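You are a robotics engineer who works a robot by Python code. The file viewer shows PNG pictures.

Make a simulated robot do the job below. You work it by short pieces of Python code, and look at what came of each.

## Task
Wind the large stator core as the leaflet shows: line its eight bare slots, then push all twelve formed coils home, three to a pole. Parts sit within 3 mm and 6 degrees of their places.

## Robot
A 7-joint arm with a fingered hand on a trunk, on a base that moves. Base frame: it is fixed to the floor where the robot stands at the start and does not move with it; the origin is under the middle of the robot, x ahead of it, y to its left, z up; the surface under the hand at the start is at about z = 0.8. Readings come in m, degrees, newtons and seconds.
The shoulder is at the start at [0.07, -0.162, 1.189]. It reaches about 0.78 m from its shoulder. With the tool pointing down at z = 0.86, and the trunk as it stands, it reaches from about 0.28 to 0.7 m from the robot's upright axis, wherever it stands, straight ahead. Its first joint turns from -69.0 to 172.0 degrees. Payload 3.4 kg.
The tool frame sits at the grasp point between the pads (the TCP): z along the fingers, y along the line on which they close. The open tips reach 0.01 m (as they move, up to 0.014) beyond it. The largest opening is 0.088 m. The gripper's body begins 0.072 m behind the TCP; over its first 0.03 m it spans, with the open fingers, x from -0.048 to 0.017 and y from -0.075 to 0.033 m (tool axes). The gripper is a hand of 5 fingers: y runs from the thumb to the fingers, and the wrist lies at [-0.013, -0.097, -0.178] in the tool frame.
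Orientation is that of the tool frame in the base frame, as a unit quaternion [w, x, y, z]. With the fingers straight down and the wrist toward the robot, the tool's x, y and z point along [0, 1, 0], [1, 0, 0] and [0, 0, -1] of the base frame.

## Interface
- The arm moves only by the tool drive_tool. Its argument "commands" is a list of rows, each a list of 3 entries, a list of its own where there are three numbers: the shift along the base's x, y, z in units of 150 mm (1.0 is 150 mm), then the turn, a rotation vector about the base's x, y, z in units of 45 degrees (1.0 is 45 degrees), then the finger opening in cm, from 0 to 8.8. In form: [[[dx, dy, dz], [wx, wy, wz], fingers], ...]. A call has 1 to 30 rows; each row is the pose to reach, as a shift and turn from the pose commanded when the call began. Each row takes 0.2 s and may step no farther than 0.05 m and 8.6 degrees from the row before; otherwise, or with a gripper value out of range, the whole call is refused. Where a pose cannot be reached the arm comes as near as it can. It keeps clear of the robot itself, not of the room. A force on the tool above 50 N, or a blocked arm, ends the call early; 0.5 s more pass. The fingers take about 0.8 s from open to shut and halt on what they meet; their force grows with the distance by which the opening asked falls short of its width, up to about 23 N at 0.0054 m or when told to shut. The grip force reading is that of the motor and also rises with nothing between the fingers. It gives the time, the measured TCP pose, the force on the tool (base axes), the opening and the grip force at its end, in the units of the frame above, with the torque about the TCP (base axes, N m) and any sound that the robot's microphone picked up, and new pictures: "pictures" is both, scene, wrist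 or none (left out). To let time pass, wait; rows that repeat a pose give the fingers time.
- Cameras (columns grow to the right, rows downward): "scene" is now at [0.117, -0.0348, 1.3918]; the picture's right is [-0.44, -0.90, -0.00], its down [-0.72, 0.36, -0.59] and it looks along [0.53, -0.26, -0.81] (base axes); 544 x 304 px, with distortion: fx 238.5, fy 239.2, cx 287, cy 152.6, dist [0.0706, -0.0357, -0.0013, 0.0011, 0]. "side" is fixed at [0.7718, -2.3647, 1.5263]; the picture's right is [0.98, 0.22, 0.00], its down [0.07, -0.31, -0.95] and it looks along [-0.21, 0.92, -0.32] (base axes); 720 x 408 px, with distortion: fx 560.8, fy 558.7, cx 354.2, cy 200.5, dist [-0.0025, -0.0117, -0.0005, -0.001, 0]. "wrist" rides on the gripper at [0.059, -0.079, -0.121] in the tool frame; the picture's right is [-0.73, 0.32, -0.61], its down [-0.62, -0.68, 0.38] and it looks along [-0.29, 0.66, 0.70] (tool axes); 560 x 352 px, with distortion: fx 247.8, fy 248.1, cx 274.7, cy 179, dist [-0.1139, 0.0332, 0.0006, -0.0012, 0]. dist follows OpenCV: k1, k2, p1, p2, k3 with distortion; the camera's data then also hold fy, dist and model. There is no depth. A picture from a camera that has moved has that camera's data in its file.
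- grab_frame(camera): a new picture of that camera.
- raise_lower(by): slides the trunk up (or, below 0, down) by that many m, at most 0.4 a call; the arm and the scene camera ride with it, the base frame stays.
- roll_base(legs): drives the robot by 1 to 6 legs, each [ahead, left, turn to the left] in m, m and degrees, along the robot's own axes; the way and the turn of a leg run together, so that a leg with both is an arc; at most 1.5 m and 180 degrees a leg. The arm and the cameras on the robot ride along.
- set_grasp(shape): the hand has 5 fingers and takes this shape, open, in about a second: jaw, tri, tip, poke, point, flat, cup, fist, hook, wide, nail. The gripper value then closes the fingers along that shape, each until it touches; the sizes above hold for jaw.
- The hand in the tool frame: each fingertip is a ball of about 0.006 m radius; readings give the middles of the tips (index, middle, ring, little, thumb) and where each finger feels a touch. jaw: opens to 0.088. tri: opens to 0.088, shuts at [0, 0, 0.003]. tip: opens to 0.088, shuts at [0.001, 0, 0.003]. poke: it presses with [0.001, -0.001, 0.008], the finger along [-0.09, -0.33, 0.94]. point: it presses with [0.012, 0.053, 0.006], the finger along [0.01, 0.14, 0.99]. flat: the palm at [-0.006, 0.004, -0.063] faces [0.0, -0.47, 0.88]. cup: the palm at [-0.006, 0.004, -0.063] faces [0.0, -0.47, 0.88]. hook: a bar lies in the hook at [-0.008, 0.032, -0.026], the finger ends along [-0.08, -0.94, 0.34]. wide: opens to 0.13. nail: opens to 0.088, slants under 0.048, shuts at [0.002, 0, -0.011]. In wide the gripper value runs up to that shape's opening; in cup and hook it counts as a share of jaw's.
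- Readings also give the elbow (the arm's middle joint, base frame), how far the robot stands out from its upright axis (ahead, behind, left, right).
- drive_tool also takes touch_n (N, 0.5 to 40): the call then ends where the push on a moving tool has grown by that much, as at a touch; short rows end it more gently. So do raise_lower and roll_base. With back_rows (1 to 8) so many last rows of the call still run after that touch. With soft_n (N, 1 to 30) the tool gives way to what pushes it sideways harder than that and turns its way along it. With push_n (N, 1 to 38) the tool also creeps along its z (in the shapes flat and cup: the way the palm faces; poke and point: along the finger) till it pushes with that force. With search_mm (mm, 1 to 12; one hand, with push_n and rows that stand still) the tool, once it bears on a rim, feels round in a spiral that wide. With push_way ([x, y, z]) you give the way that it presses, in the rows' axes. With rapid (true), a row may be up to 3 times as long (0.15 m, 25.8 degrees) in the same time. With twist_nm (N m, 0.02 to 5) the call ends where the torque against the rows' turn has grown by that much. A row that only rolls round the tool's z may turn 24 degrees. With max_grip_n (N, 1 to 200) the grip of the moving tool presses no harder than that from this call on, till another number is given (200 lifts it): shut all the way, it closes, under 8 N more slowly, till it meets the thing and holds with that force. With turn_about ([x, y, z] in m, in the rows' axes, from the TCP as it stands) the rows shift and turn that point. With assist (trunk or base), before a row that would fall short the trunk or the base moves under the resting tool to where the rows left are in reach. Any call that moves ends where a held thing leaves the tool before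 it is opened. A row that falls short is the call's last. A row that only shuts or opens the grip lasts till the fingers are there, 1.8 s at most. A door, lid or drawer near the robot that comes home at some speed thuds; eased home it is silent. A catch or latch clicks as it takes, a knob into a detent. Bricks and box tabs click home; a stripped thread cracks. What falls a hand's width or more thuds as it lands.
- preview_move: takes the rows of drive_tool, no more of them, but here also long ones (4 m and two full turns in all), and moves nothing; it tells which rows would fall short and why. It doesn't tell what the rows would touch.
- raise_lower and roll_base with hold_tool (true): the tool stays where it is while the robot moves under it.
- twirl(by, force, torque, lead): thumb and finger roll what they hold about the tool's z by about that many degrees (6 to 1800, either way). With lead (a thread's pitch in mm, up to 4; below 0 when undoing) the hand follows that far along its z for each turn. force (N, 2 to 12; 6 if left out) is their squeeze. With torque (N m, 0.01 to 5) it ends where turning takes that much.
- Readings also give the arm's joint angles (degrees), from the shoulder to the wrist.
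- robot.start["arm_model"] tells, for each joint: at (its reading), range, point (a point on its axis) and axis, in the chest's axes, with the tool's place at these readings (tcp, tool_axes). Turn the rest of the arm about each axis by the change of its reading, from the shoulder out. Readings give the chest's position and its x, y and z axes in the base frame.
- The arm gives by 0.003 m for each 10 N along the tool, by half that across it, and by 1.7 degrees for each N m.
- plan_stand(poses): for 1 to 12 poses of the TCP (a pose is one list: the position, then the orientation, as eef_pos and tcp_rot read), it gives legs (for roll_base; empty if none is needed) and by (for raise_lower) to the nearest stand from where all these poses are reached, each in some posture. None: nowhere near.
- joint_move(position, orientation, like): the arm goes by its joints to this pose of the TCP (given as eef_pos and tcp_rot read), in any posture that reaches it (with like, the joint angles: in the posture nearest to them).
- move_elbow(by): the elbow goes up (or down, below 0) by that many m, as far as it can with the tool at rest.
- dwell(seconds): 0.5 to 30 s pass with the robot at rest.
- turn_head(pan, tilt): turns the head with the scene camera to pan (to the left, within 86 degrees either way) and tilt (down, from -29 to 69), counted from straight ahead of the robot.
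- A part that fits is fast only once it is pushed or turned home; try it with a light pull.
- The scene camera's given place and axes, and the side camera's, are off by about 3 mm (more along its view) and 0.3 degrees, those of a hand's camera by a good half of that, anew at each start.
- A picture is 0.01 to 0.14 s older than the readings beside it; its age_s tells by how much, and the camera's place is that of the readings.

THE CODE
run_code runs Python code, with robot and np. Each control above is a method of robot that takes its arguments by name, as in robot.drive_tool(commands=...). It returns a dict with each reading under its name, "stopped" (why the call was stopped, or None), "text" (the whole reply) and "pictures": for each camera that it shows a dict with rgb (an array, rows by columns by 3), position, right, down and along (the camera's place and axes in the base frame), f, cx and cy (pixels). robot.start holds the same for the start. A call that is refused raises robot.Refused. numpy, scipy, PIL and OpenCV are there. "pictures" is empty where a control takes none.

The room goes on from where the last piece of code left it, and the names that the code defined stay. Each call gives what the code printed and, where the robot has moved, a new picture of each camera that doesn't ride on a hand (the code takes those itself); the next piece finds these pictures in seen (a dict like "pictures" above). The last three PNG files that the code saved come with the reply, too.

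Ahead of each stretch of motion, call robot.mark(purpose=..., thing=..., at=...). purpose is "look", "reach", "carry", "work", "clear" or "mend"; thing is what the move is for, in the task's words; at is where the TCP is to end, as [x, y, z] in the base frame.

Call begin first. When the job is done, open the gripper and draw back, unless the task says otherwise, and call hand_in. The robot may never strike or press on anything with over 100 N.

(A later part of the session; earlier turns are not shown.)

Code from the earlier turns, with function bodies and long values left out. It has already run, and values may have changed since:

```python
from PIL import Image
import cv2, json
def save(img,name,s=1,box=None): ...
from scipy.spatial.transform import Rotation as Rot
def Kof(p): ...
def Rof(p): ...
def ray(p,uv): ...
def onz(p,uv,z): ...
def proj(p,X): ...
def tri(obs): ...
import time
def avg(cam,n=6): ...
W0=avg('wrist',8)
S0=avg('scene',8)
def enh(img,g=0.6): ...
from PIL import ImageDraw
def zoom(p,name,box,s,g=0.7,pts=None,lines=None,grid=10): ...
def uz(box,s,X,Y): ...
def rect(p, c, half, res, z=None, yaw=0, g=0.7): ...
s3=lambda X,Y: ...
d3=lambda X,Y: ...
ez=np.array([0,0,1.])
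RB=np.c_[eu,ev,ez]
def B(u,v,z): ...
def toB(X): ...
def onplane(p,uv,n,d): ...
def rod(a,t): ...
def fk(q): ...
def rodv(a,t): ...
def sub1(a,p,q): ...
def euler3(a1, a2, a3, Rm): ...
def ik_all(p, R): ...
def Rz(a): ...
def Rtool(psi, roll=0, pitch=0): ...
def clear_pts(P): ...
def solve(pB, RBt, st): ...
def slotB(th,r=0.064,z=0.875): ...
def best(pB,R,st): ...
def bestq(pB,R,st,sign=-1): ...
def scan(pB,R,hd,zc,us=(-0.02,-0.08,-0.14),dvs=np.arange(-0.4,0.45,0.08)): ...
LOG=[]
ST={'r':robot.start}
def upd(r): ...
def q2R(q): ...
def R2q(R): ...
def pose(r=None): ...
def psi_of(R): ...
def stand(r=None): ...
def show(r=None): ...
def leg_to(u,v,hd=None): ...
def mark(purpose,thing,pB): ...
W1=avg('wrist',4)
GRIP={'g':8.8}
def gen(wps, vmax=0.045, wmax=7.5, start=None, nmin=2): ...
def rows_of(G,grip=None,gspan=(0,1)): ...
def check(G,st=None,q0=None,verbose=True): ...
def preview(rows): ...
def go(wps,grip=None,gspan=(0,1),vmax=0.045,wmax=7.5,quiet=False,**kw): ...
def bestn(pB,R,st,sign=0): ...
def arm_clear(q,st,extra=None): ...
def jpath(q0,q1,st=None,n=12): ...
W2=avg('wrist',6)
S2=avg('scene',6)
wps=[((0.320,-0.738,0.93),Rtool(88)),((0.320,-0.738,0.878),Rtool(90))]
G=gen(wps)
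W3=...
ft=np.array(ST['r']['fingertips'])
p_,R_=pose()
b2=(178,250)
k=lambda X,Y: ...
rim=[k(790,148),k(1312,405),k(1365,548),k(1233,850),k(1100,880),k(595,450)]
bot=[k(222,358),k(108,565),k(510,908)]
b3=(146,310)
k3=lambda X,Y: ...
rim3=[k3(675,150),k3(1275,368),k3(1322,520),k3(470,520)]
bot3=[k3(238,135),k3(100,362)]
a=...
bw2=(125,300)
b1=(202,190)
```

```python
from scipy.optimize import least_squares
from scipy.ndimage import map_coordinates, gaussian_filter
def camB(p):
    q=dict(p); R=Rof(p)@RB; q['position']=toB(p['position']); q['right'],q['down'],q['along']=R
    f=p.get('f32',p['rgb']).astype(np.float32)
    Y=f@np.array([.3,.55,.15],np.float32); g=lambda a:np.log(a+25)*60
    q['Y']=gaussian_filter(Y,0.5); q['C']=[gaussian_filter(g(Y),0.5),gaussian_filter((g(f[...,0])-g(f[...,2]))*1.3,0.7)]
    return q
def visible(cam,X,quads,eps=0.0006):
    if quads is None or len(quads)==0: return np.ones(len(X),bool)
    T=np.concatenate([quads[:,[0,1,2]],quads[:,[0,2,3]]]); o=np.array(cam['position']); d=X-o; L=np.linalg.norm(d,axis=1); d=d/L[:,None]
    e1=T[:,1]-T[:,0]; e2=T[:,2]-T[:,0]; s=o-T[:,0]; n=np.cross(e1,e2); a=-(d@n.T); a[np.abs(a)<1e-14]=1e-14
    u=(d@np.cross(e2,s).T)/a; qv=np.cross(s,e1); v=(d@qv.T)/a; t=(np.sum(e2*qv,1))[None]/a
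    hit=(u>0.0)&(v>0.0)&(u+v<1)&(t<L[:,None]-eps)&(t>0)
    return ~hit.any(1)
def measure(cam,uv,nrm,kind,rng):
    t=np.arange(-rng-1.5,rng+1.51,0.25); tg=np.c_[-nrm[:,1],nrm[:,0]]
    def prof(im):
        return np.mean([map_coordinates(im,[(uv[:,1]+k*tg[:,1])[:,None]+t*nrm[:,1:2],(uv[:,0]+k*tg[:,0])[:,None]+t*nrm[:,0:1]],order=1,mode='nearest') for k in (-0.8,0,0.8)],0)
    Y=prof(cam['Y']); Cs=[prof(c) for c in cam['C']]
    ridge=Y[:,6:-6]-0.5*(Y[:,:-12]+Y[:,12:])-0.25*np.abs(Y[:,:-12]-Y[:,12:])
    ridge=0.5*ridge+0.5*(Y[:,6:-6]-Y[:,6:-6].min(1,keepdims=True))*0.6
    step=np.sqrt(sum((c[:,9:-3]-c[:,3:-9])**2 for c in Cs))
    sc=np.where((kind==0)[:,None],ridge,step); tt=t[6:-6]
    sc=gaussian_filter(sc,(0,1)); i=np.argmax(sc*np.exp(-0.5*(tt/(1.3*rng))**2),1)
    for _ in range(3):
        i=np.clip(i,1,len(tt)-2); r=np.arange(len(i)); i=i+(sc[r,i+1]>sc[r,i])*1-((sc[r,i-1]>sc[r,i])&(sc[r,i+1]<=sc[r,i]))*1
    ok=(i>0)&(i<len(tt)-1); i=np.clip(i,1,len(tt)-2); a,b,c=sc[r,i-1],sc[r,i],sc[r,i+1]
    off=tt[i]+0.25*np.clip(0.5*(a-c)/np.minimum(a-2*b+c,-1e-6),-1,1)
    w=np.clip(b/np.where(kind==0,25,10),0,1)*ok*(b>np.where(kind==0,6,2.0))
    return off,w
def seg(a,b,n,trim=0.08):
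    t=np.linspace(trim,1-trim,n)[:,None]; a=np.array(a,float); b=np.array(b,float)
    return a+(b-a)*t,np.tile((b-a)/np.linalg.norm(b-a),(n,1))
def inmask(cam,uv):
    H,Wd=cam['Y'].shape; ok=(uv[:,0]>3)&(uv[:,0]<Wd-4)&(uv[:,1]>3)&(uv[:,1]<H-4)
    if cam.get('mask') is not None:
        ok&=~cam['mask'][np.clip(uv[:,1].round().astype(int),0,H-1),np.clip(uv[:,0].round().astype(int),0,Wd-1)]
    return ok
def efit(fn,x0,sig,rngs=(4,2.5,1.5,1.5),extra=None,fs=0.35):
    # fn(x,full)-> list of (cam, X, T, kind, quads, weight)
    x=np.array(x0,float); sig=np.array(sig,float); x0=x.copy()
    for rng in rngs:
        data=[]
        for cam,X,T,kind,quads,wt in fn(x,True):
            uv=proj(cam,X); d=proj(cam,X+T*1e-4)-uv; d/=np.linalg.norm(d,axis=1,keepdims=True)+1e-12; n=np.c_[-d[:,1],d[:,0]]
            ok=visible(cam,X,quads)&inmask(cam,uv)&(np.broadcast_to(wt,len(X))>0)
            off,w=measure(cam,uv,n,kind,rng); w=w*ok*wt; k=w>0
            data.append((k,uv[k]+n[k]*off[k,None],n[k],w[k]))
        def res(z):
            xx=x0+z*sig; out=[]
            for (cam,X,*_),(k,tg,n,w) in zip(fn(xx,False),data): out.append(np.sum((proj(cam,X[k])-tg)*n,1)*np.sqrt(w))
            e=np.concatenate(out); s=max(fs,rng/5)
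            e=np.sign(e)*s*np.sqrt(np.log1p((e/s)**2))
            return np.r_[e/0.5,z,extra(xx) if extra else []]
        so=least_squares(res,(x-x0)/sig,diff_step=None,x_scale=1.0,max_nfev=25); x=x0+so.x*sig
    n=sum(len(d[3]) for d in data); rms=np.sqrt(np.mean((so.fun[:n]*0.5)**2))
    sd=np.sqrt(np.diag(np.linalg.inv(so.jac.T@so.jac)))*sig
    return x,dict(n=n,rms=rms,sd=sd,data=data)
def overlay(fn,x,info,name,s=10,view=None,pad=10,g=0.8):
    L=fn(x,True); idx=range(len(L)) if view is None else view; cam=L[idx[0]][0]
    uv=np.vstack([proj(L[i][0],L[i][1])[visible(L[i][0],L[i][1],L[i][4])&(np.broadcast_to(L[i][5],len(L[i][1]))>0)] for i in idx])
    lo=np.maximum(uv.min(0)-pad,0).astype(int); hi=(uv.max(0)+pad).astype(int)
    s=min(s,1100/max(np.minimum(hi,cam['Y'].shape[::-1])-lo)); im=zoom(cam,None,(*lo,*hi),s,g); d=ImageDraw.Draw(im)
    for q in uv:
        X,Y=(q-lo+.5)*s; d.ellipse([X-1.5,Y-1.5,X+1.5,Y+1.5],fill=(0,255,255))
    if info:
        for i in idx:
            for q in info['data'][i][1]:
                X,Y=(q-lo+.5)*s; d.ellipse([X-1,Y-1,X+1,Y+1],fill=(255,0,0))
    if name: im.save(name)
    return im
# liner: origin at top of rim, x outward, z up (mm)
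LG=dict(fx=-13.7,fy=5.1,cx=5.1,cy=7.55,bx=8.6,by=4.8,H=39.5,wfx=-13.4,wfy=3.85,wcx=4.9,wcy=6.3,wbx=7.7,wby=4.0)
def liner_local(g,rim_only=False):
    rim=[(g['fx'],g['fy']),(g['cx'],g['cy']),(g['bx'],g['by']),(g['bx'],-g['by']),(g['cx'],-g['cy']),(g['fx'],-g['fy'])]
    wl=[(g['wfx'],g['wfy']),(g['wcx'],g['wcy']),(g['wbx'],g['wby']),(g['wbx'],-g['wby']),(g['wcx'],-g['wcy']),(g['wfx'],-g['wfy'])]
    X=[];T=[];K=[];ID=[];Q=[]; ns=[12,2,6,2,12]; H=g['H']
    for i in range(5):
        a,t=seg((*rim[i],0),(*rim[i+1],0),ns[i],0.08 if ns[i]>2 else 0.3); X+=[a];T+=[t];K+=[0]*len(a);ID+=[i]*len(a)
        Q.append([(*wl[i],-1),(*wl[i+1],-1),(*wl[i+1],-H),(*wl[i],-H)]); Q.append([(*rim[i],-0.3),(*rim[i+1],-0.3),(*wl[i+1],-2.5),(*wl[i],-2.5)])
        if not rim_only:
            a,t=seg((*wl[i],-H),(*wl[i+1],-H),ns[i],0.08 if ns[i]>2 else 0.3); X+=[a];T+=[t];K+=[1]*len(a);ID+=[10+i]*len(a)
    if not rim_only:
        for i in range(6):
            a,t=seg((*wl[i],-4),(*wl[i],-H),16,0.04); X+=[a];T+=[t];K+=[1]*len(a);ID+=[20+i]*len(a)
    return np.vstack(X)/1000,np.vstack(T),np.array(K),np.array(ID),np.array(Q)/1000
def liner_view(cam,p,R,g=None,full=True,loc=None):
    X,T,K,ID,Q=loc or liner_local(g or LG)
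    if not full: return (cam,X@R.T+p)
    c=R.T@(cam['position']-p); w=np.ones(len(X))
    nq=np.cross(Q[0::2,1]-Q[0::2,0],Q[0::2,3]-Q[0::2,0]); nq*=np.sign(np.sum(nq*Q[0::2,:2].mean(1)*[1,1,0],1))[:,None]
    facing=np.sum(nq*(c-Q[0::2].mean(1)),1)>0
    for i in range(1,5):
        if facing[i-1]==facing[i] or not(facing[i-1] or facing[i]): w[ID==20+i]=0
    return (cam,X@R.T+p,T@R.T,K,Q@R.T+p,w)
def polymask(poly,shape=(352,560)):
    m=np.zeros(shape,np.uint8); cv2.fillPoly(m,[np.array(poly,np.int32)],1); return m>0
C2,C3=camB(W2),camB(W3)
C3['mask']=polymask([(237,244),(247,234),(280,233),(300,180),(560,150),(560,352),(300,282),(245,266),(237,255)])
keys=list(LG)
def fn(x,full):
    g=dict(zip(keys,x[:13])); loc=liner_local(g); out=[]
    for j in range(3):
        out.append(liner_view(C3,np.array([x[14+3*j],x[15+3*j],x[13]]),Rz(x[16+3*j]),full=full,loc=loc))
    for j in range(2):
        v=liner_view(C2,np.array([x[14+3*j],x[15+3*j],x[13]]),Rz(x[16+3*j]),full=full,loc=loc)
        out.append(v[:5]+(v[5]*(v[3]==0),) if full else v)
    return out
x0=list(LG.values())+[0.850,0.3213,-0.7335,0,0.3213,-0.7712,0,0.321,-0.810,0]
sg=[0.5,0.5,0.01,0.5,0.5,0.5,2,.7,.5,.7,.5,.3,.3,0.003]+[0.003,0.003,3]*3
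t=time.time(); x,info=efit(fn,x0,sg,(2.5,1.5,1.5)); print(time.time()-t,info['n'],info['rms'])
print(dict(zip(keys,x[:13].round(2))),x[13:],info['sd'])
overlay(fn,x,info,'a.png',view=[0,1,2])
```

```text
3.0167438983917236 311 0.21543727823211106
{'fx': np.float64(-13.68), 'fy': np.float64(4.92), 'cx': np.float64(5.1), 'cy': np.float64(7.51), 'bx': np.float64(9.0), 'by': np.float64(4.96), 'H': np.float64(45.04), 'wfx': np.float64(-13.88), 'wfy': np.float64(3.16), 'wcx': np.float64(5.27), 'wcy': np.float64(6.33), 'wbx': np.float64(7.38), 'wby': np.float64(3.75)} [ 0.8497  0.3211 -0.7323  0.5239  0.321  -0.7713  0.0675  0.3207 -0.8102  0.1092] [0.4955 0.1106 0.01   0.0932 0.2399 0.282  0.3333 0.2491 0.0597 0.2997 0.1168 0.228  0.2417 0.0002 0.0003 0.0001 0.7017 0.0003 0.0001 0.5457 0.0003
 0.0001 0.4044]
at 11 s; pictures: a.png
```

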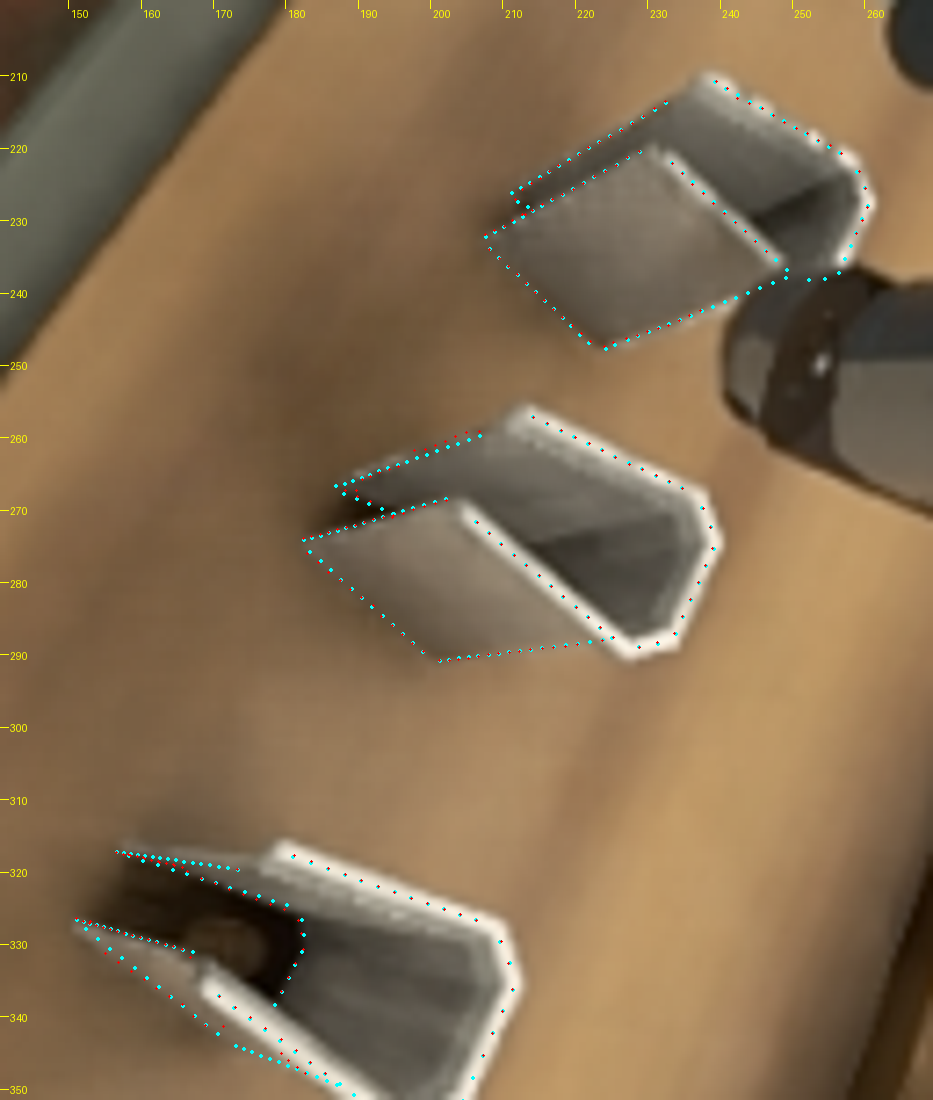

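```python
S3=avg('scene',6)
VIEWS=dict(W0=camB(W0),W1=camB(W1),W2=camB(W2),W3=camB(W3),S0=camB(S0),S2=camB(S2),S3=camB(S3))
handpoly=[(272,160),(335,118),(420,135),(560,148),(560,352),(420,352),(365,255),(320,285),(225,325),(212,305),(280,235),(290,195),(270,175)]
for k in ('W0','W1','W2'): VIEWS[k]['mask']=polymask(handpoly)
VIEWS['W3']['mask']=polymask([(258,200),(335,118),(420,135),(560,148),(560,352),(420,352),(365,255),(300,282),(237,262),(240,232),(280,230)])
def patch(cam,c,e1,e2,n,res):
    i=(np.arange(n)-(n-1)/2)*res; U,V=np.meshgrid(i,i); Q=c+U[...,None]*e1+V[...,None]*e2
    Qf=Q.reshape(-1,3); z=(Qf-cam['position'])@cam['along']
    if z.min()<0.05 or (np.linalg.norm(Qf-cam['position'],axis=1)/z).max()>1.85: return None
    uv=proj(cam,Qf)
    if not inmask(cam,uv).all(): return None
    uv=uv.reshape(n,n,2).astype(np.float32)
    return cv2.remap(np.log(cam['f32']+25).astype(np.float32),uv[...,0],uv[...,1],cv2.INTER_CUBIC)
def pxsize(cam,c,e1,e2):
    uv=proj(cam,[c,c+e1*1e-3,c+e2*1e-3]); return 1e-3/np.linalg.svd(uv[1:]-uv[0])[1][-1]
lf=np.array([0.15,0,0.262]); lf/=np.linalg.norm(lf); E=np.eye(3)
cands=[(np.array([0.364,v,0.805])+lf*s,lf,E[1]) for v in np.arange(-0.55,-0.15,0.025) for s in np.arange(0.02,0.3,0.025)]
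cands+=[(np.array([0.7745,v,z]),E[2],E[1]) for v in np.arange(-0.2,0.3,0.03) for z in np.arange(0.98,1.25,0.03)]
cands+=[(np.array([u,v,0.804]),E[0],E[1]) for u in np.arange(0.28,0.76,0.025) for v in np.arange(-0.8,0.36,0.025)]
cands+=[(np.array([u,v,0.976]),E[0],E[1]) for u in np.arange(0.65,0.72,0.02) for v in np.arange(-0.38,-0.27,0.02)]
tracks=[]; t=time.time()
for c,e1,e2 in cands:
    ps={k:pxsize(v,c,e1,e2) for k,v in VIEWS.items() if (c-v['position'])@v['along']>0.05}
    ps={k:s for k,s in ps.items() if s<0.005 and patch(VIEWS[k],c,e1,e2,5,0.012) is not None}
    if len(ps)<2: continue
    ks=sorted(ps,key=ps.get); ref=ks[0]; tr={ref:proj(VIEWS[ref],c)[0]}
    for k in ks[1:]:
        res=0.001; A=patch(VIEWS[ref],c,e1,e2,31,res); Bp=patch(VIEWS[k],c,e1,e2,55,res)
        if A is None or Bp is None: continue
        sb=0.6*np.sqrt(max(ps[k]**2-ps[ref]**2,1e-8))/res; A=cv2.GaussianBlur(A,(0,0),np.hypot(sb,0.7)); Bp=cv2.GaussianBlur(Bp,(0,0),0.7)
        gy,gx=np.gradient(A,axis=(0,1)); M=np.array([[np.mean(gx*gx),np.mean(gx*gy)],[np.mean(gx*gy),np.mean(gy*gy)]]); ev_=np.linalg.eigvalsh(M)
        if ev_[0]<3e-4 or ev_[0]<0.2*ev_[1]: continue
        m=cv2.matchTemplate(Bp,A,cv2.TM_CCOEFF_NORMED); iy,ix=np.unravel_index(m.argmax(),m.shape)
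        if m.max()<0.88 or min(iy,ix)<1 or max(iy,ix)>23: continue
        sub=lambda a,b,c_:0.5*(a-c_)/(a-2*b+c_)
        dx=ix-12+sub(*m[iy,ix-1:ix+2]); dy=iy-12+sub(*m[iy-1:iy+2,ix])
        tr[k]=proj(VIEWS[k],c+dx*res*e1+dy*res*e2)[0]
    if len(tr)>1: tracks.append((c,tr))
from collections import Counter
print(len(tracks),time.time()-t,Counter(k for c,tr in tracks for k in tr),Counter(len(tr) for c,tr in tracks))
def corr(cam,d):
    q=dict(cam); R=np.array([cam['right'],cam['down'],cam['along']])
    q['position']=cam['position']+np.array(d[:3])@R; q['right'],q['down'],q['along']=Rot.from_rotvec(np.radians(d[3:6])).as_matrix().T@R
    return q
OBS={k:(np.array([i for i,(c,tr) in enumerate(tracks) if k in tr]),np.array([tr[k] for c,tr in tracks if k in tr])) for k in VIEWS}
def ba_res(x,ret=False):
    cams={k:corr(v,x[:6] if k[0]=='W' else x[6:12]) for k,v in VIEWS.items()}
    A=np.zeros((len(tracks),3,3)); b=np.zeros((len(tracks),3))
    for k,(i,uv) in OBS.items():
        if len(i)==0: continue
        d=ray(cams[k],uv); w=1/np.sum((np.array([tracks[j][0] for j in i])-cams[k]['position'])**2,1)
        M=(np.eye(3)-d[:,:,None]*d[:,None])*w[:,None,None]; A[i]+=M; b[i]+=M@cams[k]['position']
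    X=np.linalg.solve(A+1e-9*np.eye(3),b[...,None])[...,0]
    e=np.concatenate([(proj(cams[k],X[i])-uv).ravel() for k,(i,uv) in OBS.items() if len(i)])
    if ret: return X,e
    return np.r_[np.sign(e)*0.3*np.sqrt(np.log1p((e/0.3)**2))/0.3,x/SIGC]
SIGC=np.array([.0017,.0017,.0025,.17,.17,.17,.003,.003,.005,.3,.3,.3])
so=least_squares(ba_res,np.zeros(12),x_scale=SIGC); print(so.x, np.sqrt(np.diag(np.linalg.inv(so.jac.T@so.jac))))
for xx in (np.zeros(12),so.x): X,e=ba_res(xx,True); print(np.median(np.abs(e)),np.percentile(np.abs(e),90))
CALW,CALS=so.x[:6].copy(),so.x[6:].copy()
```

```text
146 20.206852912902832 Counter({'S0': 126, 'W2': 97, 'S3': 66, 'S2': 64, 'W0': 56, 'W3': 37, 'W1': 25}) Counter({2: 71, 5: 35, 4: 19, 3: 16, 6: 5})
[-0.0002  0.0023 -0.0016  0.1227  0.0387 -0.2923 -0.0039 -0.0003 -0.0047  0.0502 -0.0356  0.0586] [0.0011 0.0007 0.0013 0.0343 0.031  0.0295 0.0007 0.0012 0.0015 0.0518 0.0493 0.025 ]
0.7311724648371722 1.6172461146187997
0.04860613537736924 0.15125442193472052
at 11 s; pictures: none, as the robot has not moved
```

```python
MOUNTS=[]
def add_mount(Wp,r):
    Rt=q2R(r['tcp_rot']); MOUNTS.append(((np.array(Wp['position'])-r['eef_pos']),Rof(Wp),Rt))
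for Wp,r in ((W0,robot.start),(W1,LOG[0]),(W2,LOG[1]),(W3,LOG[-1])): add_mount(Wp,r)
def mount():
    Rm=Rot.from_matrix([Rc@Rt for d,Rc,Rt in MOUNTS]).mean().as_matrix()
    tm=np.mean([d@(Rc.T@Rm) for d,Rc,Rt in MOUNTS],0); return tm,Rm
MT,MR=mount(); print(MT,MR)
MT=np.array([0.0583,-0.0792,-0.1212])
def tcp_from(Wp):
    R=Rof(Wp).T@MR; return toB(np.array(Wp['position'])-R@MT),RB.T@R
def wcam(Wp):
    c=corr(camB(Wp),CALW); c['tcp']=tcp_from(Wp); c['raw']=Wp; return c
def scam(Sp): return corr(camB(Sp),CALS)
m3=C3['mask']; C2,C3,C0=wcam(W2),wcam(W3),wcam(W0); C3['mask']=m3
x,info=efit(fn,x0,sg,(2.5,1.5,1.5)); print(info['n'],info['rms'])
print(dict(zip(keys,x[:13].round(2).tolist())),x[13:]); print(C3['tcp'])
def circ(cam,c,r=0.006):
    d=c-cam['position']; d/=np.linalg.norm(d); a=np.cross(d,ez); a/=np.linalg.norm(a); b=np.cross(d,a); t=np.linspace(0,2*np.pi,40)[:,None]
    return proj(cam,c+r*(np.cos(t)*a+np.sin(t)*b))
def tips(cam,r): p,R=cam['tcp']; return np.array(r['fingertips'])@R.T+p
im1=zoom(C3,None,(232,185,292,265),11,lines=[(circ(C3,c),(0,255,255)) for c in tips(C3,LOG[-1])])
im2=zoom(C2,None,(265,145,325,205),11,lines=[(circ(C2,c),(0,255,255)) for c in tips(C2,LOG[1])])
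im3=zoom(C2,None,(205,280,255,330),11,lines=[(circ(C2,c),(0,255,255)) for c in tips(C2,LOG[1])])
def hcat(ims,name):
    Wd=sum(i.width for i in ims); H=max(i.height for i in ims); o=Image.new('RGB',(Wd,H)); x=0
    for i in ims: o.paste(i,(x,0)); x+=i.width
    o.save(name)
hcat([im1,im2,im3],'a.png')
```

```text
[ 0.0576 -0.0794 -0.1214] [[-0.7274  0.3219 -0.606 ]
 [-0.6221 -0.682   0.3845]
 [-0.2895  0.6567  0.6964]]
243 0.22837248813255698
{'fx': -13.67, 'fy': 4.88, 'cx': 5.1, 'cy': 7.46, 'bx': 9.1, 'by': 4.94, 'H': 39.25, 'wfx': -13.9, 'wfy': 3.53, 'wcx': 5.03, 'wcy': 5.55, 'wbx': 7.42, 'wby': 3.72} [ 0.8508  0.3217 -0.7352  0.059   0.3215 -0.7738  0.3652  0.3197 -0.8105 -1.0212]
(array([ 0.3193, -0.7425,  0.879 ]), array([[-1.    , -0.0005, -0.    ],
       [-0.0005,  1.    , -0.0015],
       [ 0.    , -0.0015, -1.    ]]))
at 11 s; pictures: a.png
```

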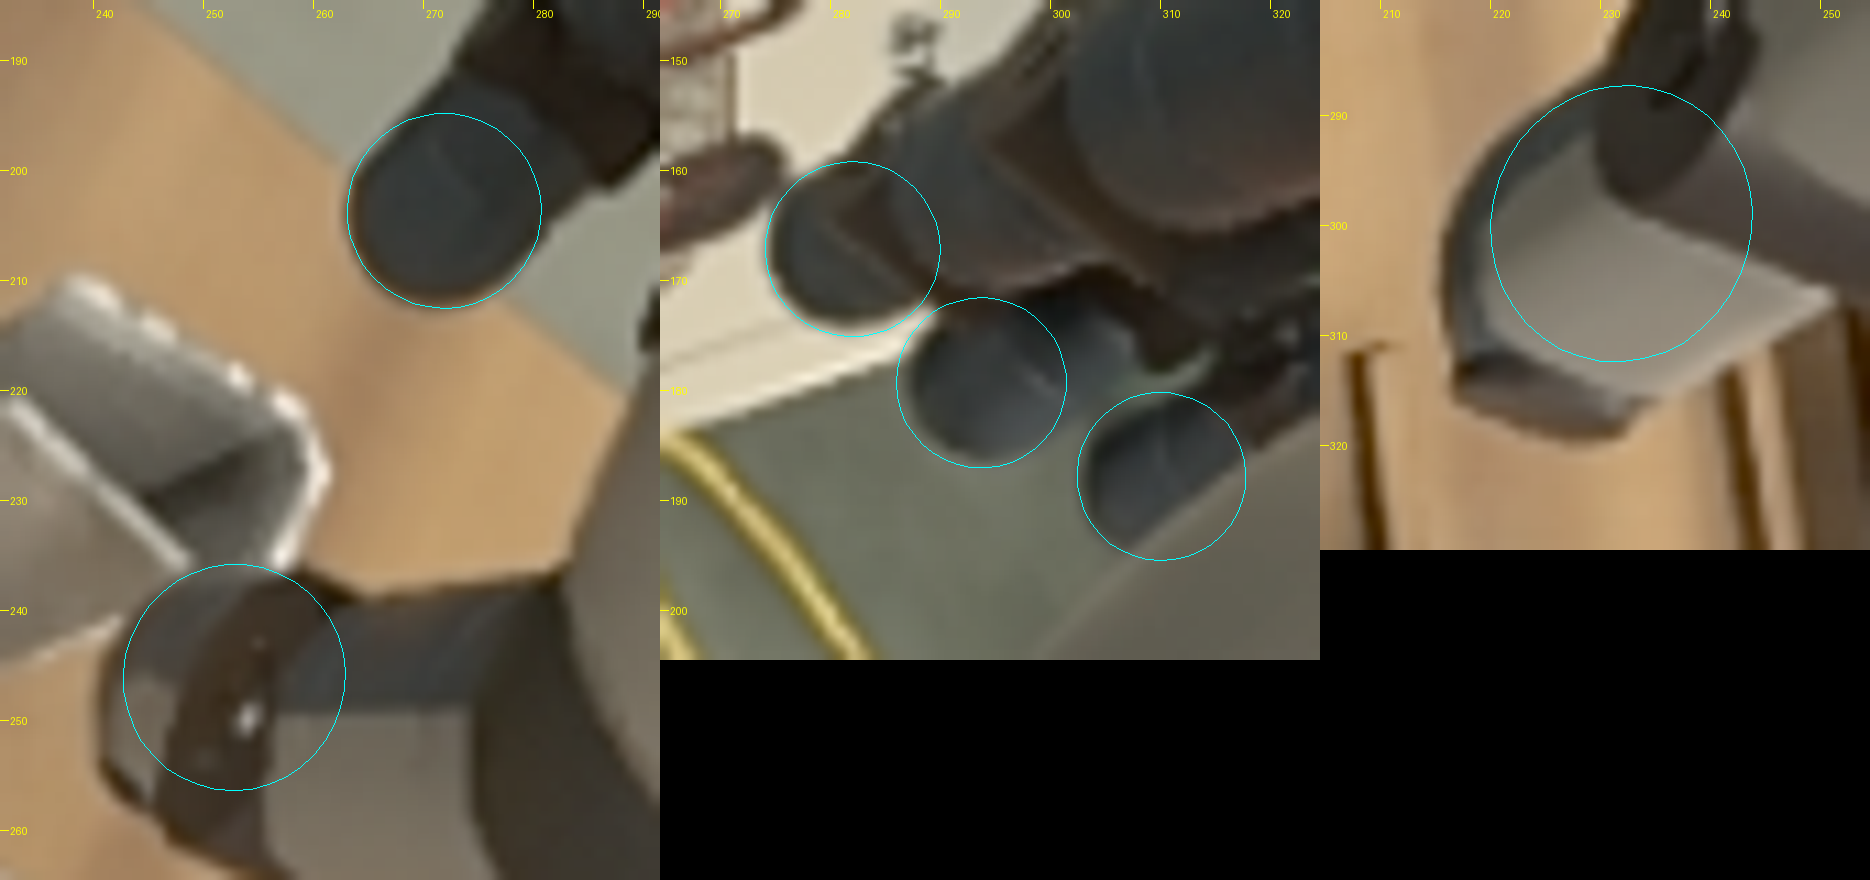

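```python
for H0 in (40,44):
    x0=list(LG.values())+[0.8515,0.3217,-0.7355,0,0.3215,-0.774,0,0.3213,-0.8125,0]; x0[6]=H0
    x,info=efit(fn,x0,sg,(3,2,1.5,1.5)); x,info=efit(fn,x,sg,(1.5,1.5)); print(info['n'],info['rms'])
    print(dict(zip(keys,x[:13].round(2).tolist())),x[13:])
overlay(fn,x,info,'a.png',view=[0,1,2])
# board height from its corner, seen by both cameras
zoom(C3,'b.png',(195,150,230,180),14,grid=5); zoom(C2,'c.png',(100,270,130,300),14,grid=5)
```

```text
309 0.19872768569204047
{'fx': -13.67, 'fy': 4.91, 'cx': 5.1, 'cy': 7.48, 'bx': 8.84, 'by': 4.88, 'H': 44.92, 'wfx': -13.89, 'wfy': 3.12, 'wcx': 5.21, 'wcy': 6.25, 'wbx': 7.38, 'wby': 3.7} [ 0.8509  0.3218 -0.7351  0.7211  0.3218 -0.7739  0.3946  0.3217 -0.8125  0.3692]
307 0.19826685667596783
{'fx': -13.67, 'fy': 4.91, 'cx': 5.1, 'cy': 7.49, 'bx': 8.84, 'by': 4.88, 'H': 44.9, 'wfx': -13.88, 'wfy': 3.12, 'wcx': 5.21, 'wcy': 6.25, 'wbx': 7.38, 'wby': 3.69} [ 0.8509  0.3218 -0.7351  0.7128  0.3218 -0.7739  0.3783  0.3217 -0.8125  0.3343]
at 11 s; pictures: a.png, b.png, c.png
```

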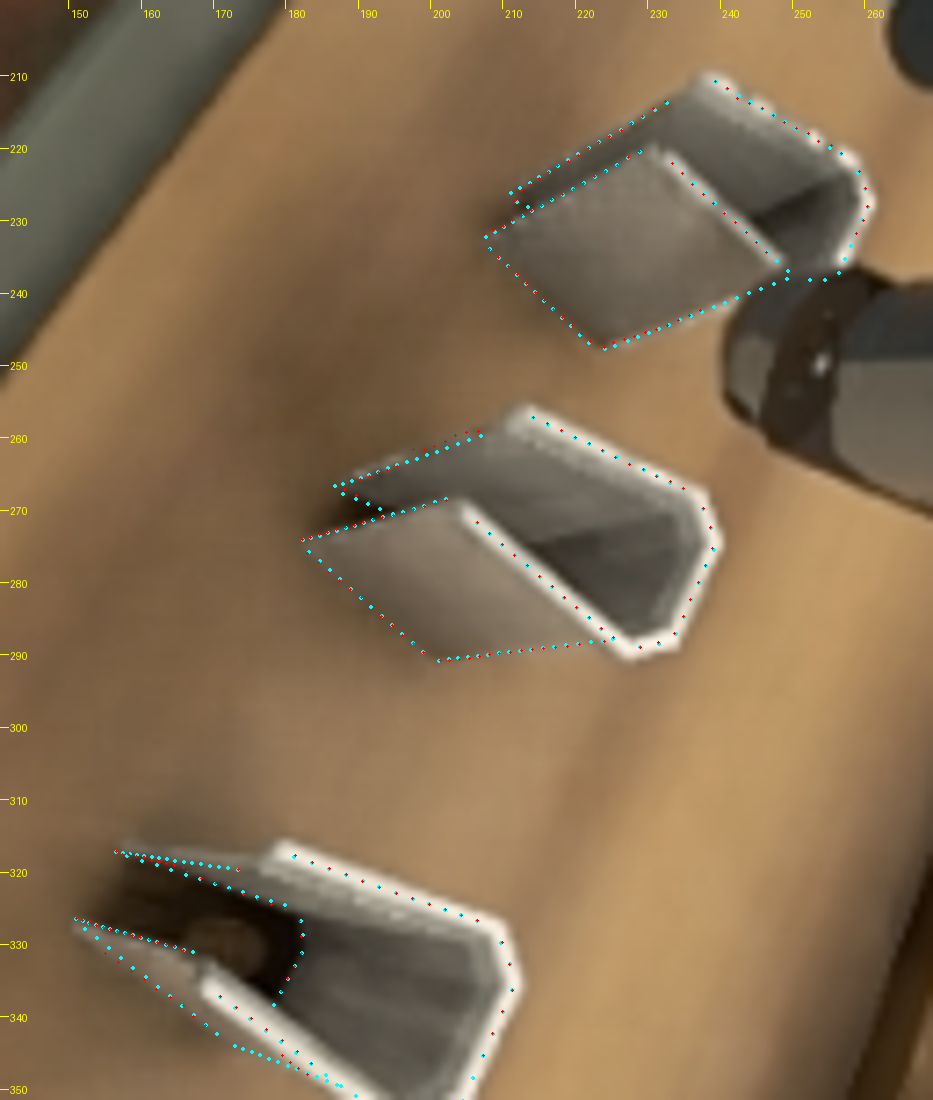

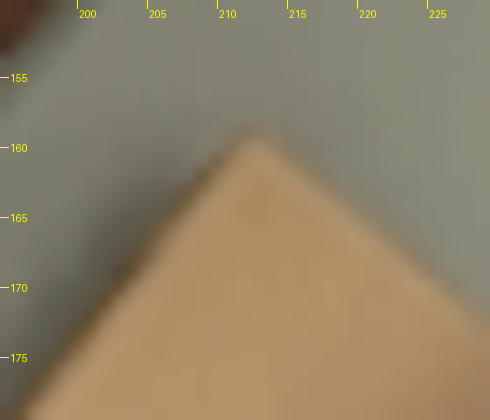

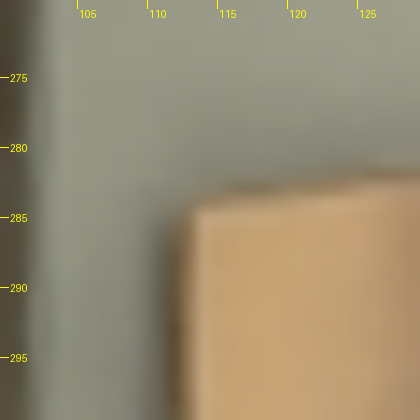

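```python
LG=dict(zip(keys,x[:13].tolist())); LG['H']=45.0
LINERS=[np.array([0.3218,-0.7351-0.0387*i,0.851]) for i in range(8)]
def look(n=3):
    Wp=avg('wrist',n) if n>1 else robot.grab_frame(camera='wrist')['pictures']['wrist']
    c=wcam(Wp); c['r']=ST['r']; ST['tcp']=(ST['r'],c['tcp']); 
    if not ST.get('lastm') is ST['r']: add_mount(Wp,ST['r']); ST['lastm']=ST['r']
    return c
def pose(r=None):
    if r is not None: return toB(r['eef_pos']),RB.T@q2R(r['tcp_rot'])
    if 'tcp' not in ST or ST['tcp'][0] is not ST['r']: look(1)
    return ST['tcp'][1]
def show(r=None):
    p,R=pose(r); r=r or ST['r']
    print('t',r['time_s'],'stop',r['stopped'],'| p',p,'psi %.1f'%psi_of(R),'z',R[:,2].round(3),'| F',toB(r['wrist_force']).round(1),'| w',r['gripper_width'],'gf',r['finger_force'],'| q',np.round(r['joint angles']).astype(int).tolist(),'| st',np.round(stand(r),3))
    known=('stopped','text','time_s','eef_pos','tcp_rot','wrist_force','wrist_torque','gripper_width','finger_force','shape','fingertips','joint angles','elbow','trunk travel left (down, up)','robot x, y, heading','stands out','chest position','chest axes','head pan, tilt','pictures','arm_model',"joints allow a turn about the tool's z of")
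    ex={k:v for k,v in r.items() if k not in known}
    if ex: print('   ',ex)
mark('reach','slot liner 1',(0.319,-0.7351,0.8495))
r=go([((0.319,-0.7351,0.866),Rtool(90)),((0.319,-0.7351,0.8495),Rtool(90))],vmax=0.012)
C4=look(); C4['mask']=m3
def fn1(x,full): return [liner_view(C4,x[:3],Rz(x[3]),full=full),liner_view(C4,x[4:7],Rz(x[7]),full=full)]
x,info=efit(fn1,[*LINERS[0],0.5,*LINERS[1],0.4],[.002,.002,.002,2]*2,(2.5,1.5,1.5)); print(x,info['rms'],info['n'],info['sd'])
overlay(fn1,x,info,'a.png',pad=25)
```

```text
t 12.4 stop None | p [ 0.3203 -0.7315  0.8511] psi 90.1 z [ 0.001 -0.002 -1.   ] | F [ 0.   0.7 -0.7] | w 0.022 gf 0.0 | q [82, 63, -112, 109, 61, -29, 23] | st [-0.122 -0.983 52.097  1.182]
[ 0.3224 -0.7337  0.8518  0.9711  0.3225 -0.7729  0.8519  0.2528] 0.2081083454137301 146 [0.0003 0.0004 0.0007 0.795  0.0003 0.0002 0.0005 0.372 ]
at 12 s; pictures: scene, side, a.png
```

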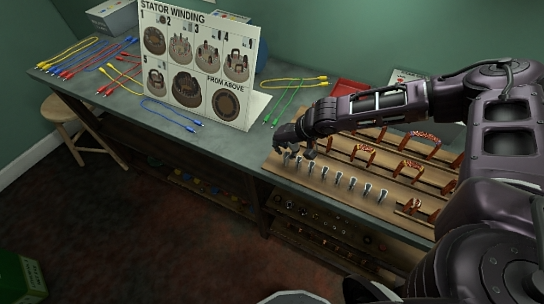

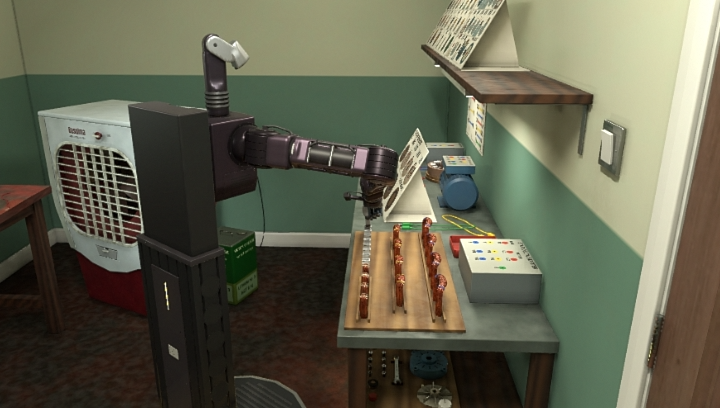

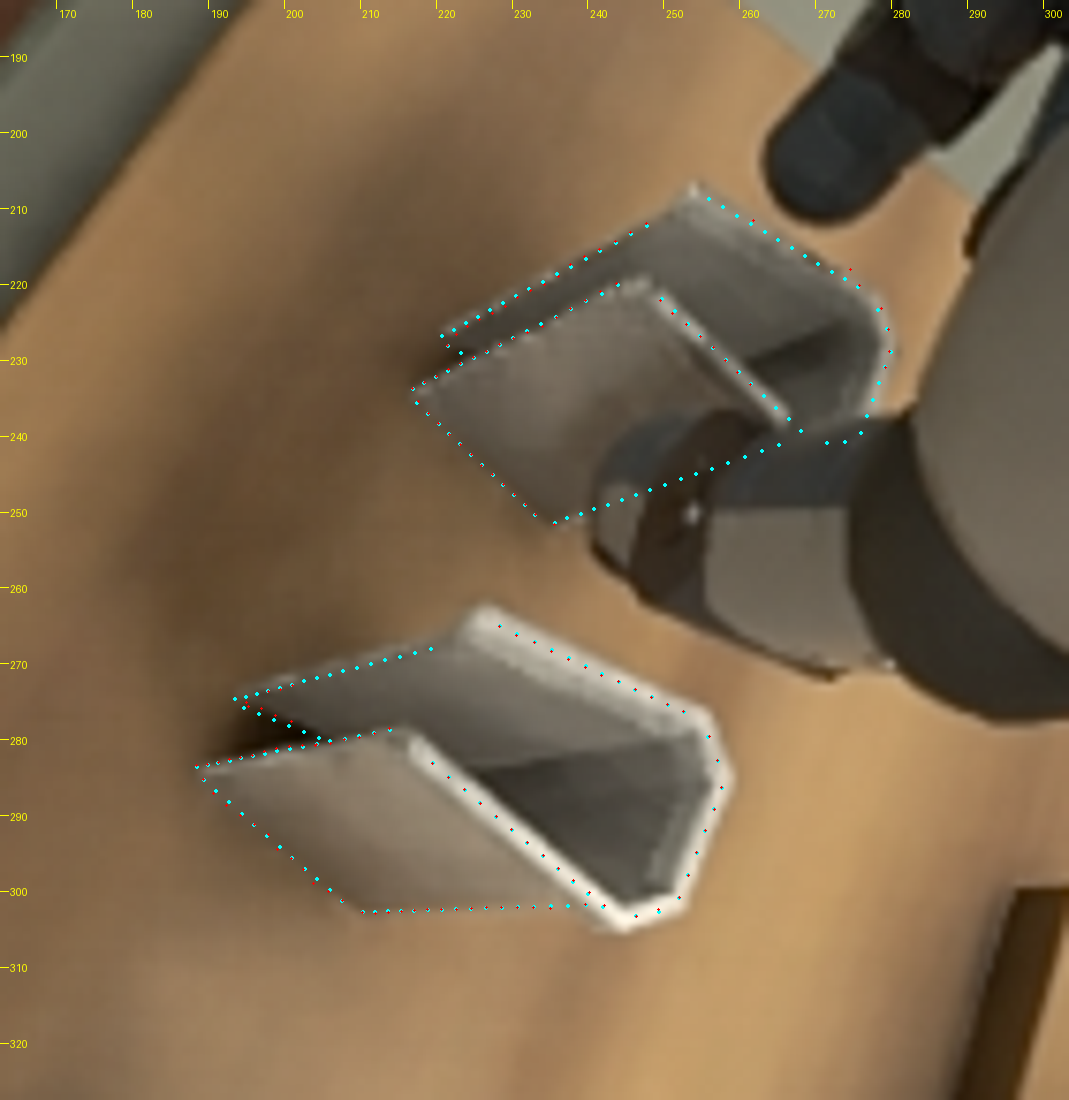

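```python
def fkB(r):
    p,R,_,_=fk(r['joint angles']); A=np.array(r['chest axes']); return toB(p@A+r['chest position'])
print('W2',C2['tcp'][0],pose(LOG[1])[0],fkB(LOG[1]))
print('grasp',pose(LOG[2])[0],fkB(LOG[2]))
print('W3',C3['tcp'][0],pose(LOG[-2])[0],fkB(LOG[-2]))
print('W4',C4['tcp'][0],pose(LOG[-1])[0],fkB(LOG[-1]))
print(look(1)['tcp'][0]); print(ST['r']['text'])
for r in LOG: print(r['chest position'],r['chest axes'][2],r['trunk travel left (down, up)'])
print(S3['position'],S2['position'],seen['scene']['position'])
```

```text
W2 [ 0.324  -0.6665  1.1496] [ 0.3229 -0.6651  1.1486] [ 0.3211 -0.6657  1.1496]
grasp [ 0.3228 -0.6646  1.1485] [ 0.3211 -0.6652  1.1495]
W3 [ 0.3193 -0.7425  0.879 ] [ 0.3187 -0.7408  0.8797] [ 0.318  -0.7407  0.8804]
W4 [ 0.3203 -0.7315  0.8511] [ 0.32   -0.7303  0.8503] [ 0.3184 -0.7312  0.8507]
[ 0.3203 -0.7315  0.8511]
time_s: 12.4
eef_pos: [0.4419, -0.6636, 0.8503]
tcp_rot: [-0.001, -0.088, 0.996, -0.001]
wrist_force: [-0.1, 0.7, -0.7]
wrist_torque: [-0.03, 0.02, 0.0]
gripper_width: 0.022
finger_force: 0.0
shape: tip
fingertips: [[-0.0002, 0.017, 0.0033], [-0.0067, -0.0026, -0.0391], [-0.0212, -0.0059, -0.0459], [-0.0318, -0.0072, -0.0519], [0.0, -0.0178, 0.003]]
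joint angles: [81.9, 62.7, -111.6, 108.9, 60.9, -29.0, 23.2]
elbow: [0.5326, -0.9841, 1.1479]
joints allow a turn about the tool's z of: [150.0, 0.0]
trunk travel left (down, up): [-0.669, 0.271]
robot x, y, heading: [0.0514, -0.9904, 62.2]
stands out: [0.519, 0.261, 0.261, 0.497]
chest position: [0.0506, -0.9896, 1.1821]
chest axes: [[0.468, 0.8838, -0.0006], [-0.8838, 0.468, 0.002], [0.0021, -0.0004, 1.0]]
head pan, tilt: [-26.1, 53.7]
[-0.0505, -0.4206, 1.1883] [0.002, -0.0004, 1.0] [-0.675, 0.265]
[0.0509, -0.9901, 1.1887] [0.002, -0.0005, 1.0] [-0.675, 0.265]
[0.0508, -0.9897, 1.1887] [0.0019, -0.0002, 1.0] [-0.675, 0.265]
[0.0506, -0.9897, 1.1821] [0.0021, -0.0005, 1.0] [-0.675, 0.265]
[0.0506, -0.9896, 1.1821] [0.0021, -0.0004, 1.0] [-0.669, 0.271]
[ 0.1342 -0.9029  1.3858] [ 0.1341 -0.9029  1.3919] [ 0.1342 -0.9028  1.3858]
at 12 s; pictures: none, as the robot has not moved
```

```python
def drive(rowsB,**kw):
    # rowsB: (shift m in bench axes, rotvec deg in bench axes, grip cm)
    rows=[[[float(a) for a in RB@np.array(d,float)/0.15],[float(a) for a in RB@np.array(w,float)/45],float(g)] for d,w,g in rowsB]
    r=upd(robot.drive_tool(commands=rows,**kw)); GRIP['g']=float(rowsB[-1][2]); show(); return r
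Z3=np.zeros(3)
d=np.array([-0.0007,-0.0022,-0.0010])
r=drive([(d*0.6,Z3,2.2),(d,Z3,2.0),(d,Z3,0.0)],max_grip_n=7); print(r['fingertips'])
C5=look(4)
zoom(C5,'a.png',(180,180,310,320),8)
```

```text
t 13.9 stop None | p [ 0.3194 -0.7334  0.8511] psi 90.0 z [ 0.001 -0.002 -1.   ] | F [ 0.1 -0.1 -0.3] | w 0.0059 gf 6.2 | q [82, 63, -112, 109, 60, -29, 24] | st [-0.122 -0.983 52.102  1.182]
    {'touch': [[0.0005, 0.0064, 0.0021], None, None, None, [-0.0016, -0.0056, 0.0021]]}
[[0.0018, 0.0083, 0.0038], [-0.0069, -0.0031, -0.0414], [-0.0213, -0.0055, -0.0468], [-0.0301, -0.0075, -0.0524], [-0.0007, -0.0107, 0.0034]]
at 14 s; pictures: scene, side, a.png
```

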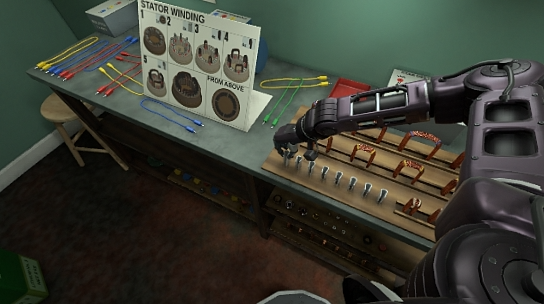

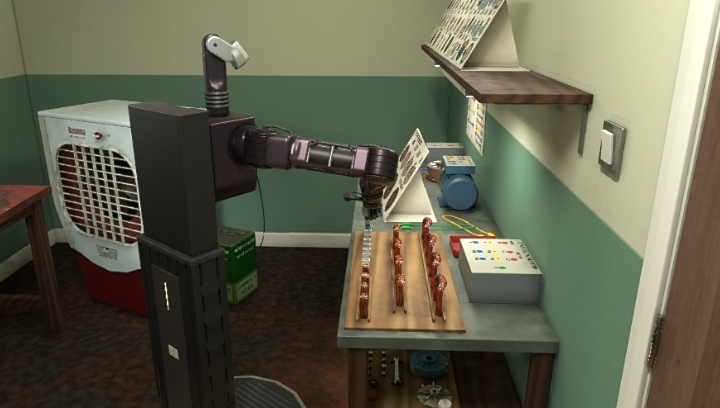

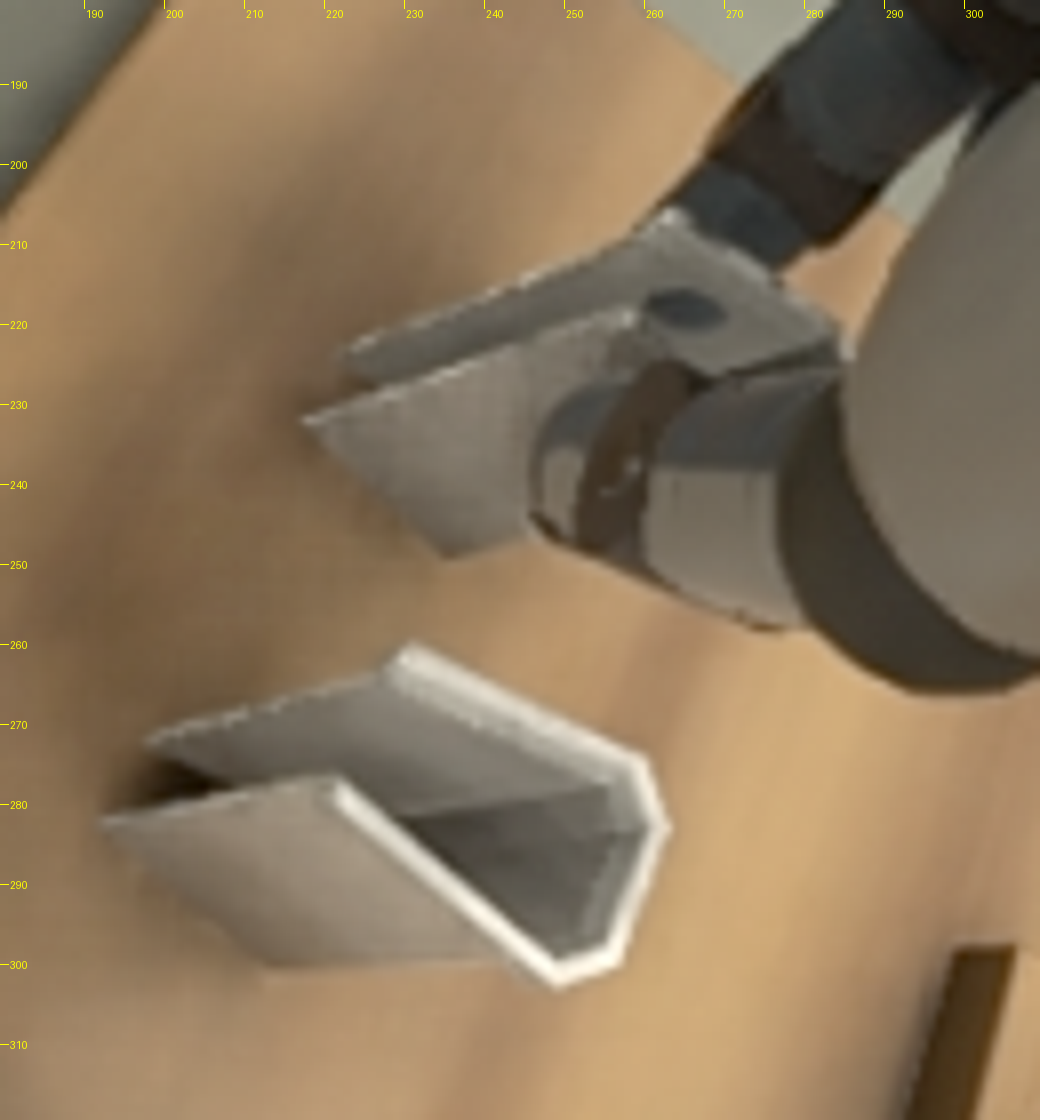

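```python
def cap_mask(cam,extra=()):
    # thumb and hand body, drawn for the pinch; shifted with the thumb tip's place
    u=proj(cam,tips(cam,cam['r'])[4])[0]; d=u-np.array([258.3,234.8])
    near=np.array([(244,244),(243,235),(249,226),(261,222),(270,223)])+d
    poly=[*near,(283+d[0]*.3,222+d[1]*.9),(290,190),(310,160),(335,118),(560,148),(560,352),(420,352),(365,255),(300,270+d[1]),(275+d[0]*.5,261+d[1]),(255+d[0],254+d[1])]
    return polymask(poly)
C5['mask']=cap_mask(C5); print(proj(C5,tips(C5,C5['r'])))
def rv2R(v): return Rot.from_rotvec(np.radians(v)).as_matrix()
def fit_held(cam,p0,R0,sp=0.002,sr=5,rngs=(3,2,1.5,1.5),name='a.png',view=None):
    view=view or liner_view
    f=lambda x,full:[view(cam,p0+x[:3],rv2R(x[3:])@R0,full=full)]
    x,info=efit(f,np.zeros(6),[sp]*3+[sr]*3,rngs)
    print('n',info['n'],'rms %.2f'%info['rms'],'d',(x[:3]*1000).round(2),x[3:].round(2),'sd',(info['sd'][:3]*1000).round(2),info['sd'][3:].round(2))
    im=overlay(f,x,info,name,pad=15)
    return p0+x[:3],rv2R(x[3:])@R0,info,im
def fn2(x,full): return [liner_view(C5,x[:3],Rz(x[3]),full=full)]
x,info=efit(fn2,[0.3225,-0.7729,0.8519,0.3],[.002,.002,.002,2],(2.5,1.5,1.5)); print(x)
pl,Rl,info,_=fit_held(C5,np.array([0.325,-0.7337,0.853]),rv2R([0,4,0]))
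print(pl,Rot.from_matrix(Rl).as_rotvec(degrees=True), pl+Rl@[0,0,-0.045])
```

```text
[[264.7938 211.9093]
 [320.8056 213.1817]
 [346.1356 230.0438]
 [365.2102 240.1475]
 [257.286  237.8652]]
[ 0.3226 -0.7729  0.8532  0.1403]
n 56 rms 0.20 d [-0.35  0.1   1.39] [-1.75  2.1   2.83] sd [0.59 0.92 1.23] [0.62 0.57 0.85]
[ 0.3247 -0.7336  0.8544] [-1.8465  6.099   2.7733] [ 0.3199 -0.7352  0.8097]
at 14 s; pictures: a.png
```

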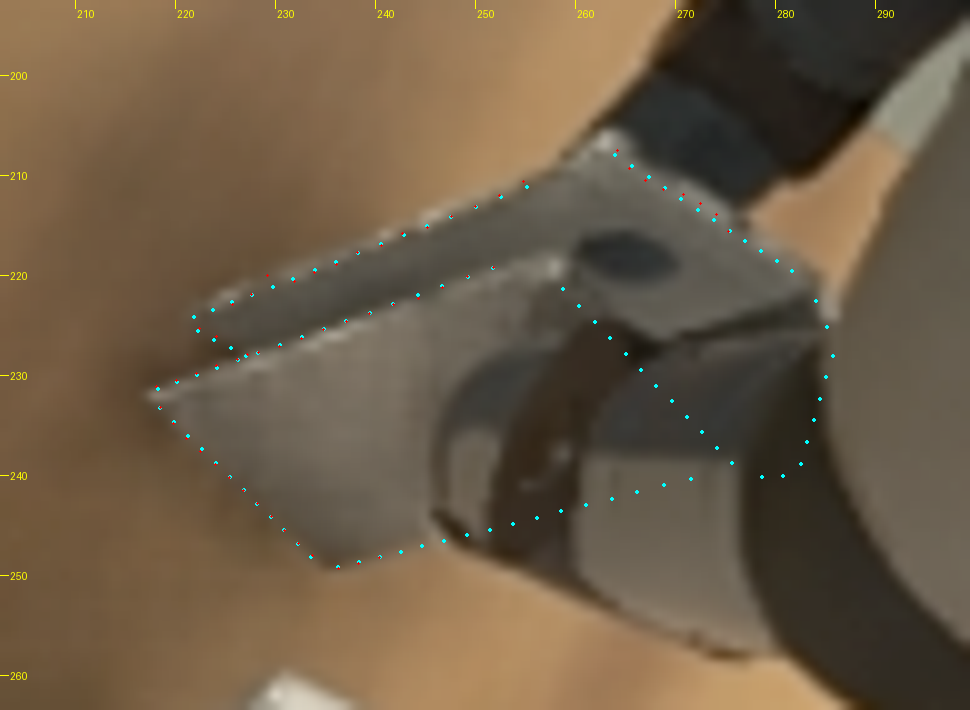

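```python
def inhand(cam,p,R): tp,tR=cam['tcp']; return tR.T@(p-tp),tR.T@R
def fromhand(cam,h): tp,tR=cam['tcp']; return tp+tR@h[0],tR@h[1]
HELD=inhand(C5,pl,Rl)
p0,R0=pose()
mark('carry','slot liner 1',slotB(-75.3,z=0.88))
r=go([(p0+[0,0,0.012],R0),(p0+[0,0,0.04],R0),((0.305,-0.735,0.99),Rtool(80))],vmax=0.025); print(r['fingertips'])
C6=look(4); C6['mask']=cap_mask(C6)
pl,Rl,info,_=fit_held(C6,*fromhand(C6,HELD)); H2=inhand(C6,pl,Rl)
def hprint(h): print('top in tool',(h[0]*1000).round(2),'bottom',((h[0]+h[1]@[0,0,-0.045])*1000).round(2),'axis',h[1][:,2].round(3),'out',h[1][:,0].round(3))
hprint(HELD); hprint(H2)
```

```text
t 16.0 stop None | p [ 0.3026 -0.7368  0.9879] psi 80.3 z [-0.001  0.006 -1.   ] | F [ 0.2 -0.7 -1.2] | w 0.0059 gf 6.4 | q [97, 69, -103, 125, 67, -51, 37] | st [-0.122 -0.984 52.097  1.189]
    {'touch': [[0.0008, 0.0062, 0.0031], None, None, None, [-0.0008, -0.0055, 0.002]]}
[[0.0018, 0.0083, 0.0038], [-0.0075, -0.002, -0.0492], [-0.0204, -0.004, -0.055], [-0.0311, -0.0048, -0.0591], [-0.0005, -0.0088, 0.0021]]
n 66 rms 0.24 d [-1.02 -0.12  2.11] [-1.02  0.48  2.12] sd [0.69 0.79 1.14] [0.56 0.63 0.76]
top in tool [-5.3  -0.24 -3.25] bottom [-0.51 -1.73 41.46] axis [-0.106  0.033 -0.994] out [-0.993  0.047  0.108]
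top in tool [-4.32 -0.52 -5.37] bottom [ 0.65 -3.04 39.29] axis [-0.11   0.056 -0.992] out [-0.99   0.082  0.115]
at 16 s; pictures: scene, side, a.png
```

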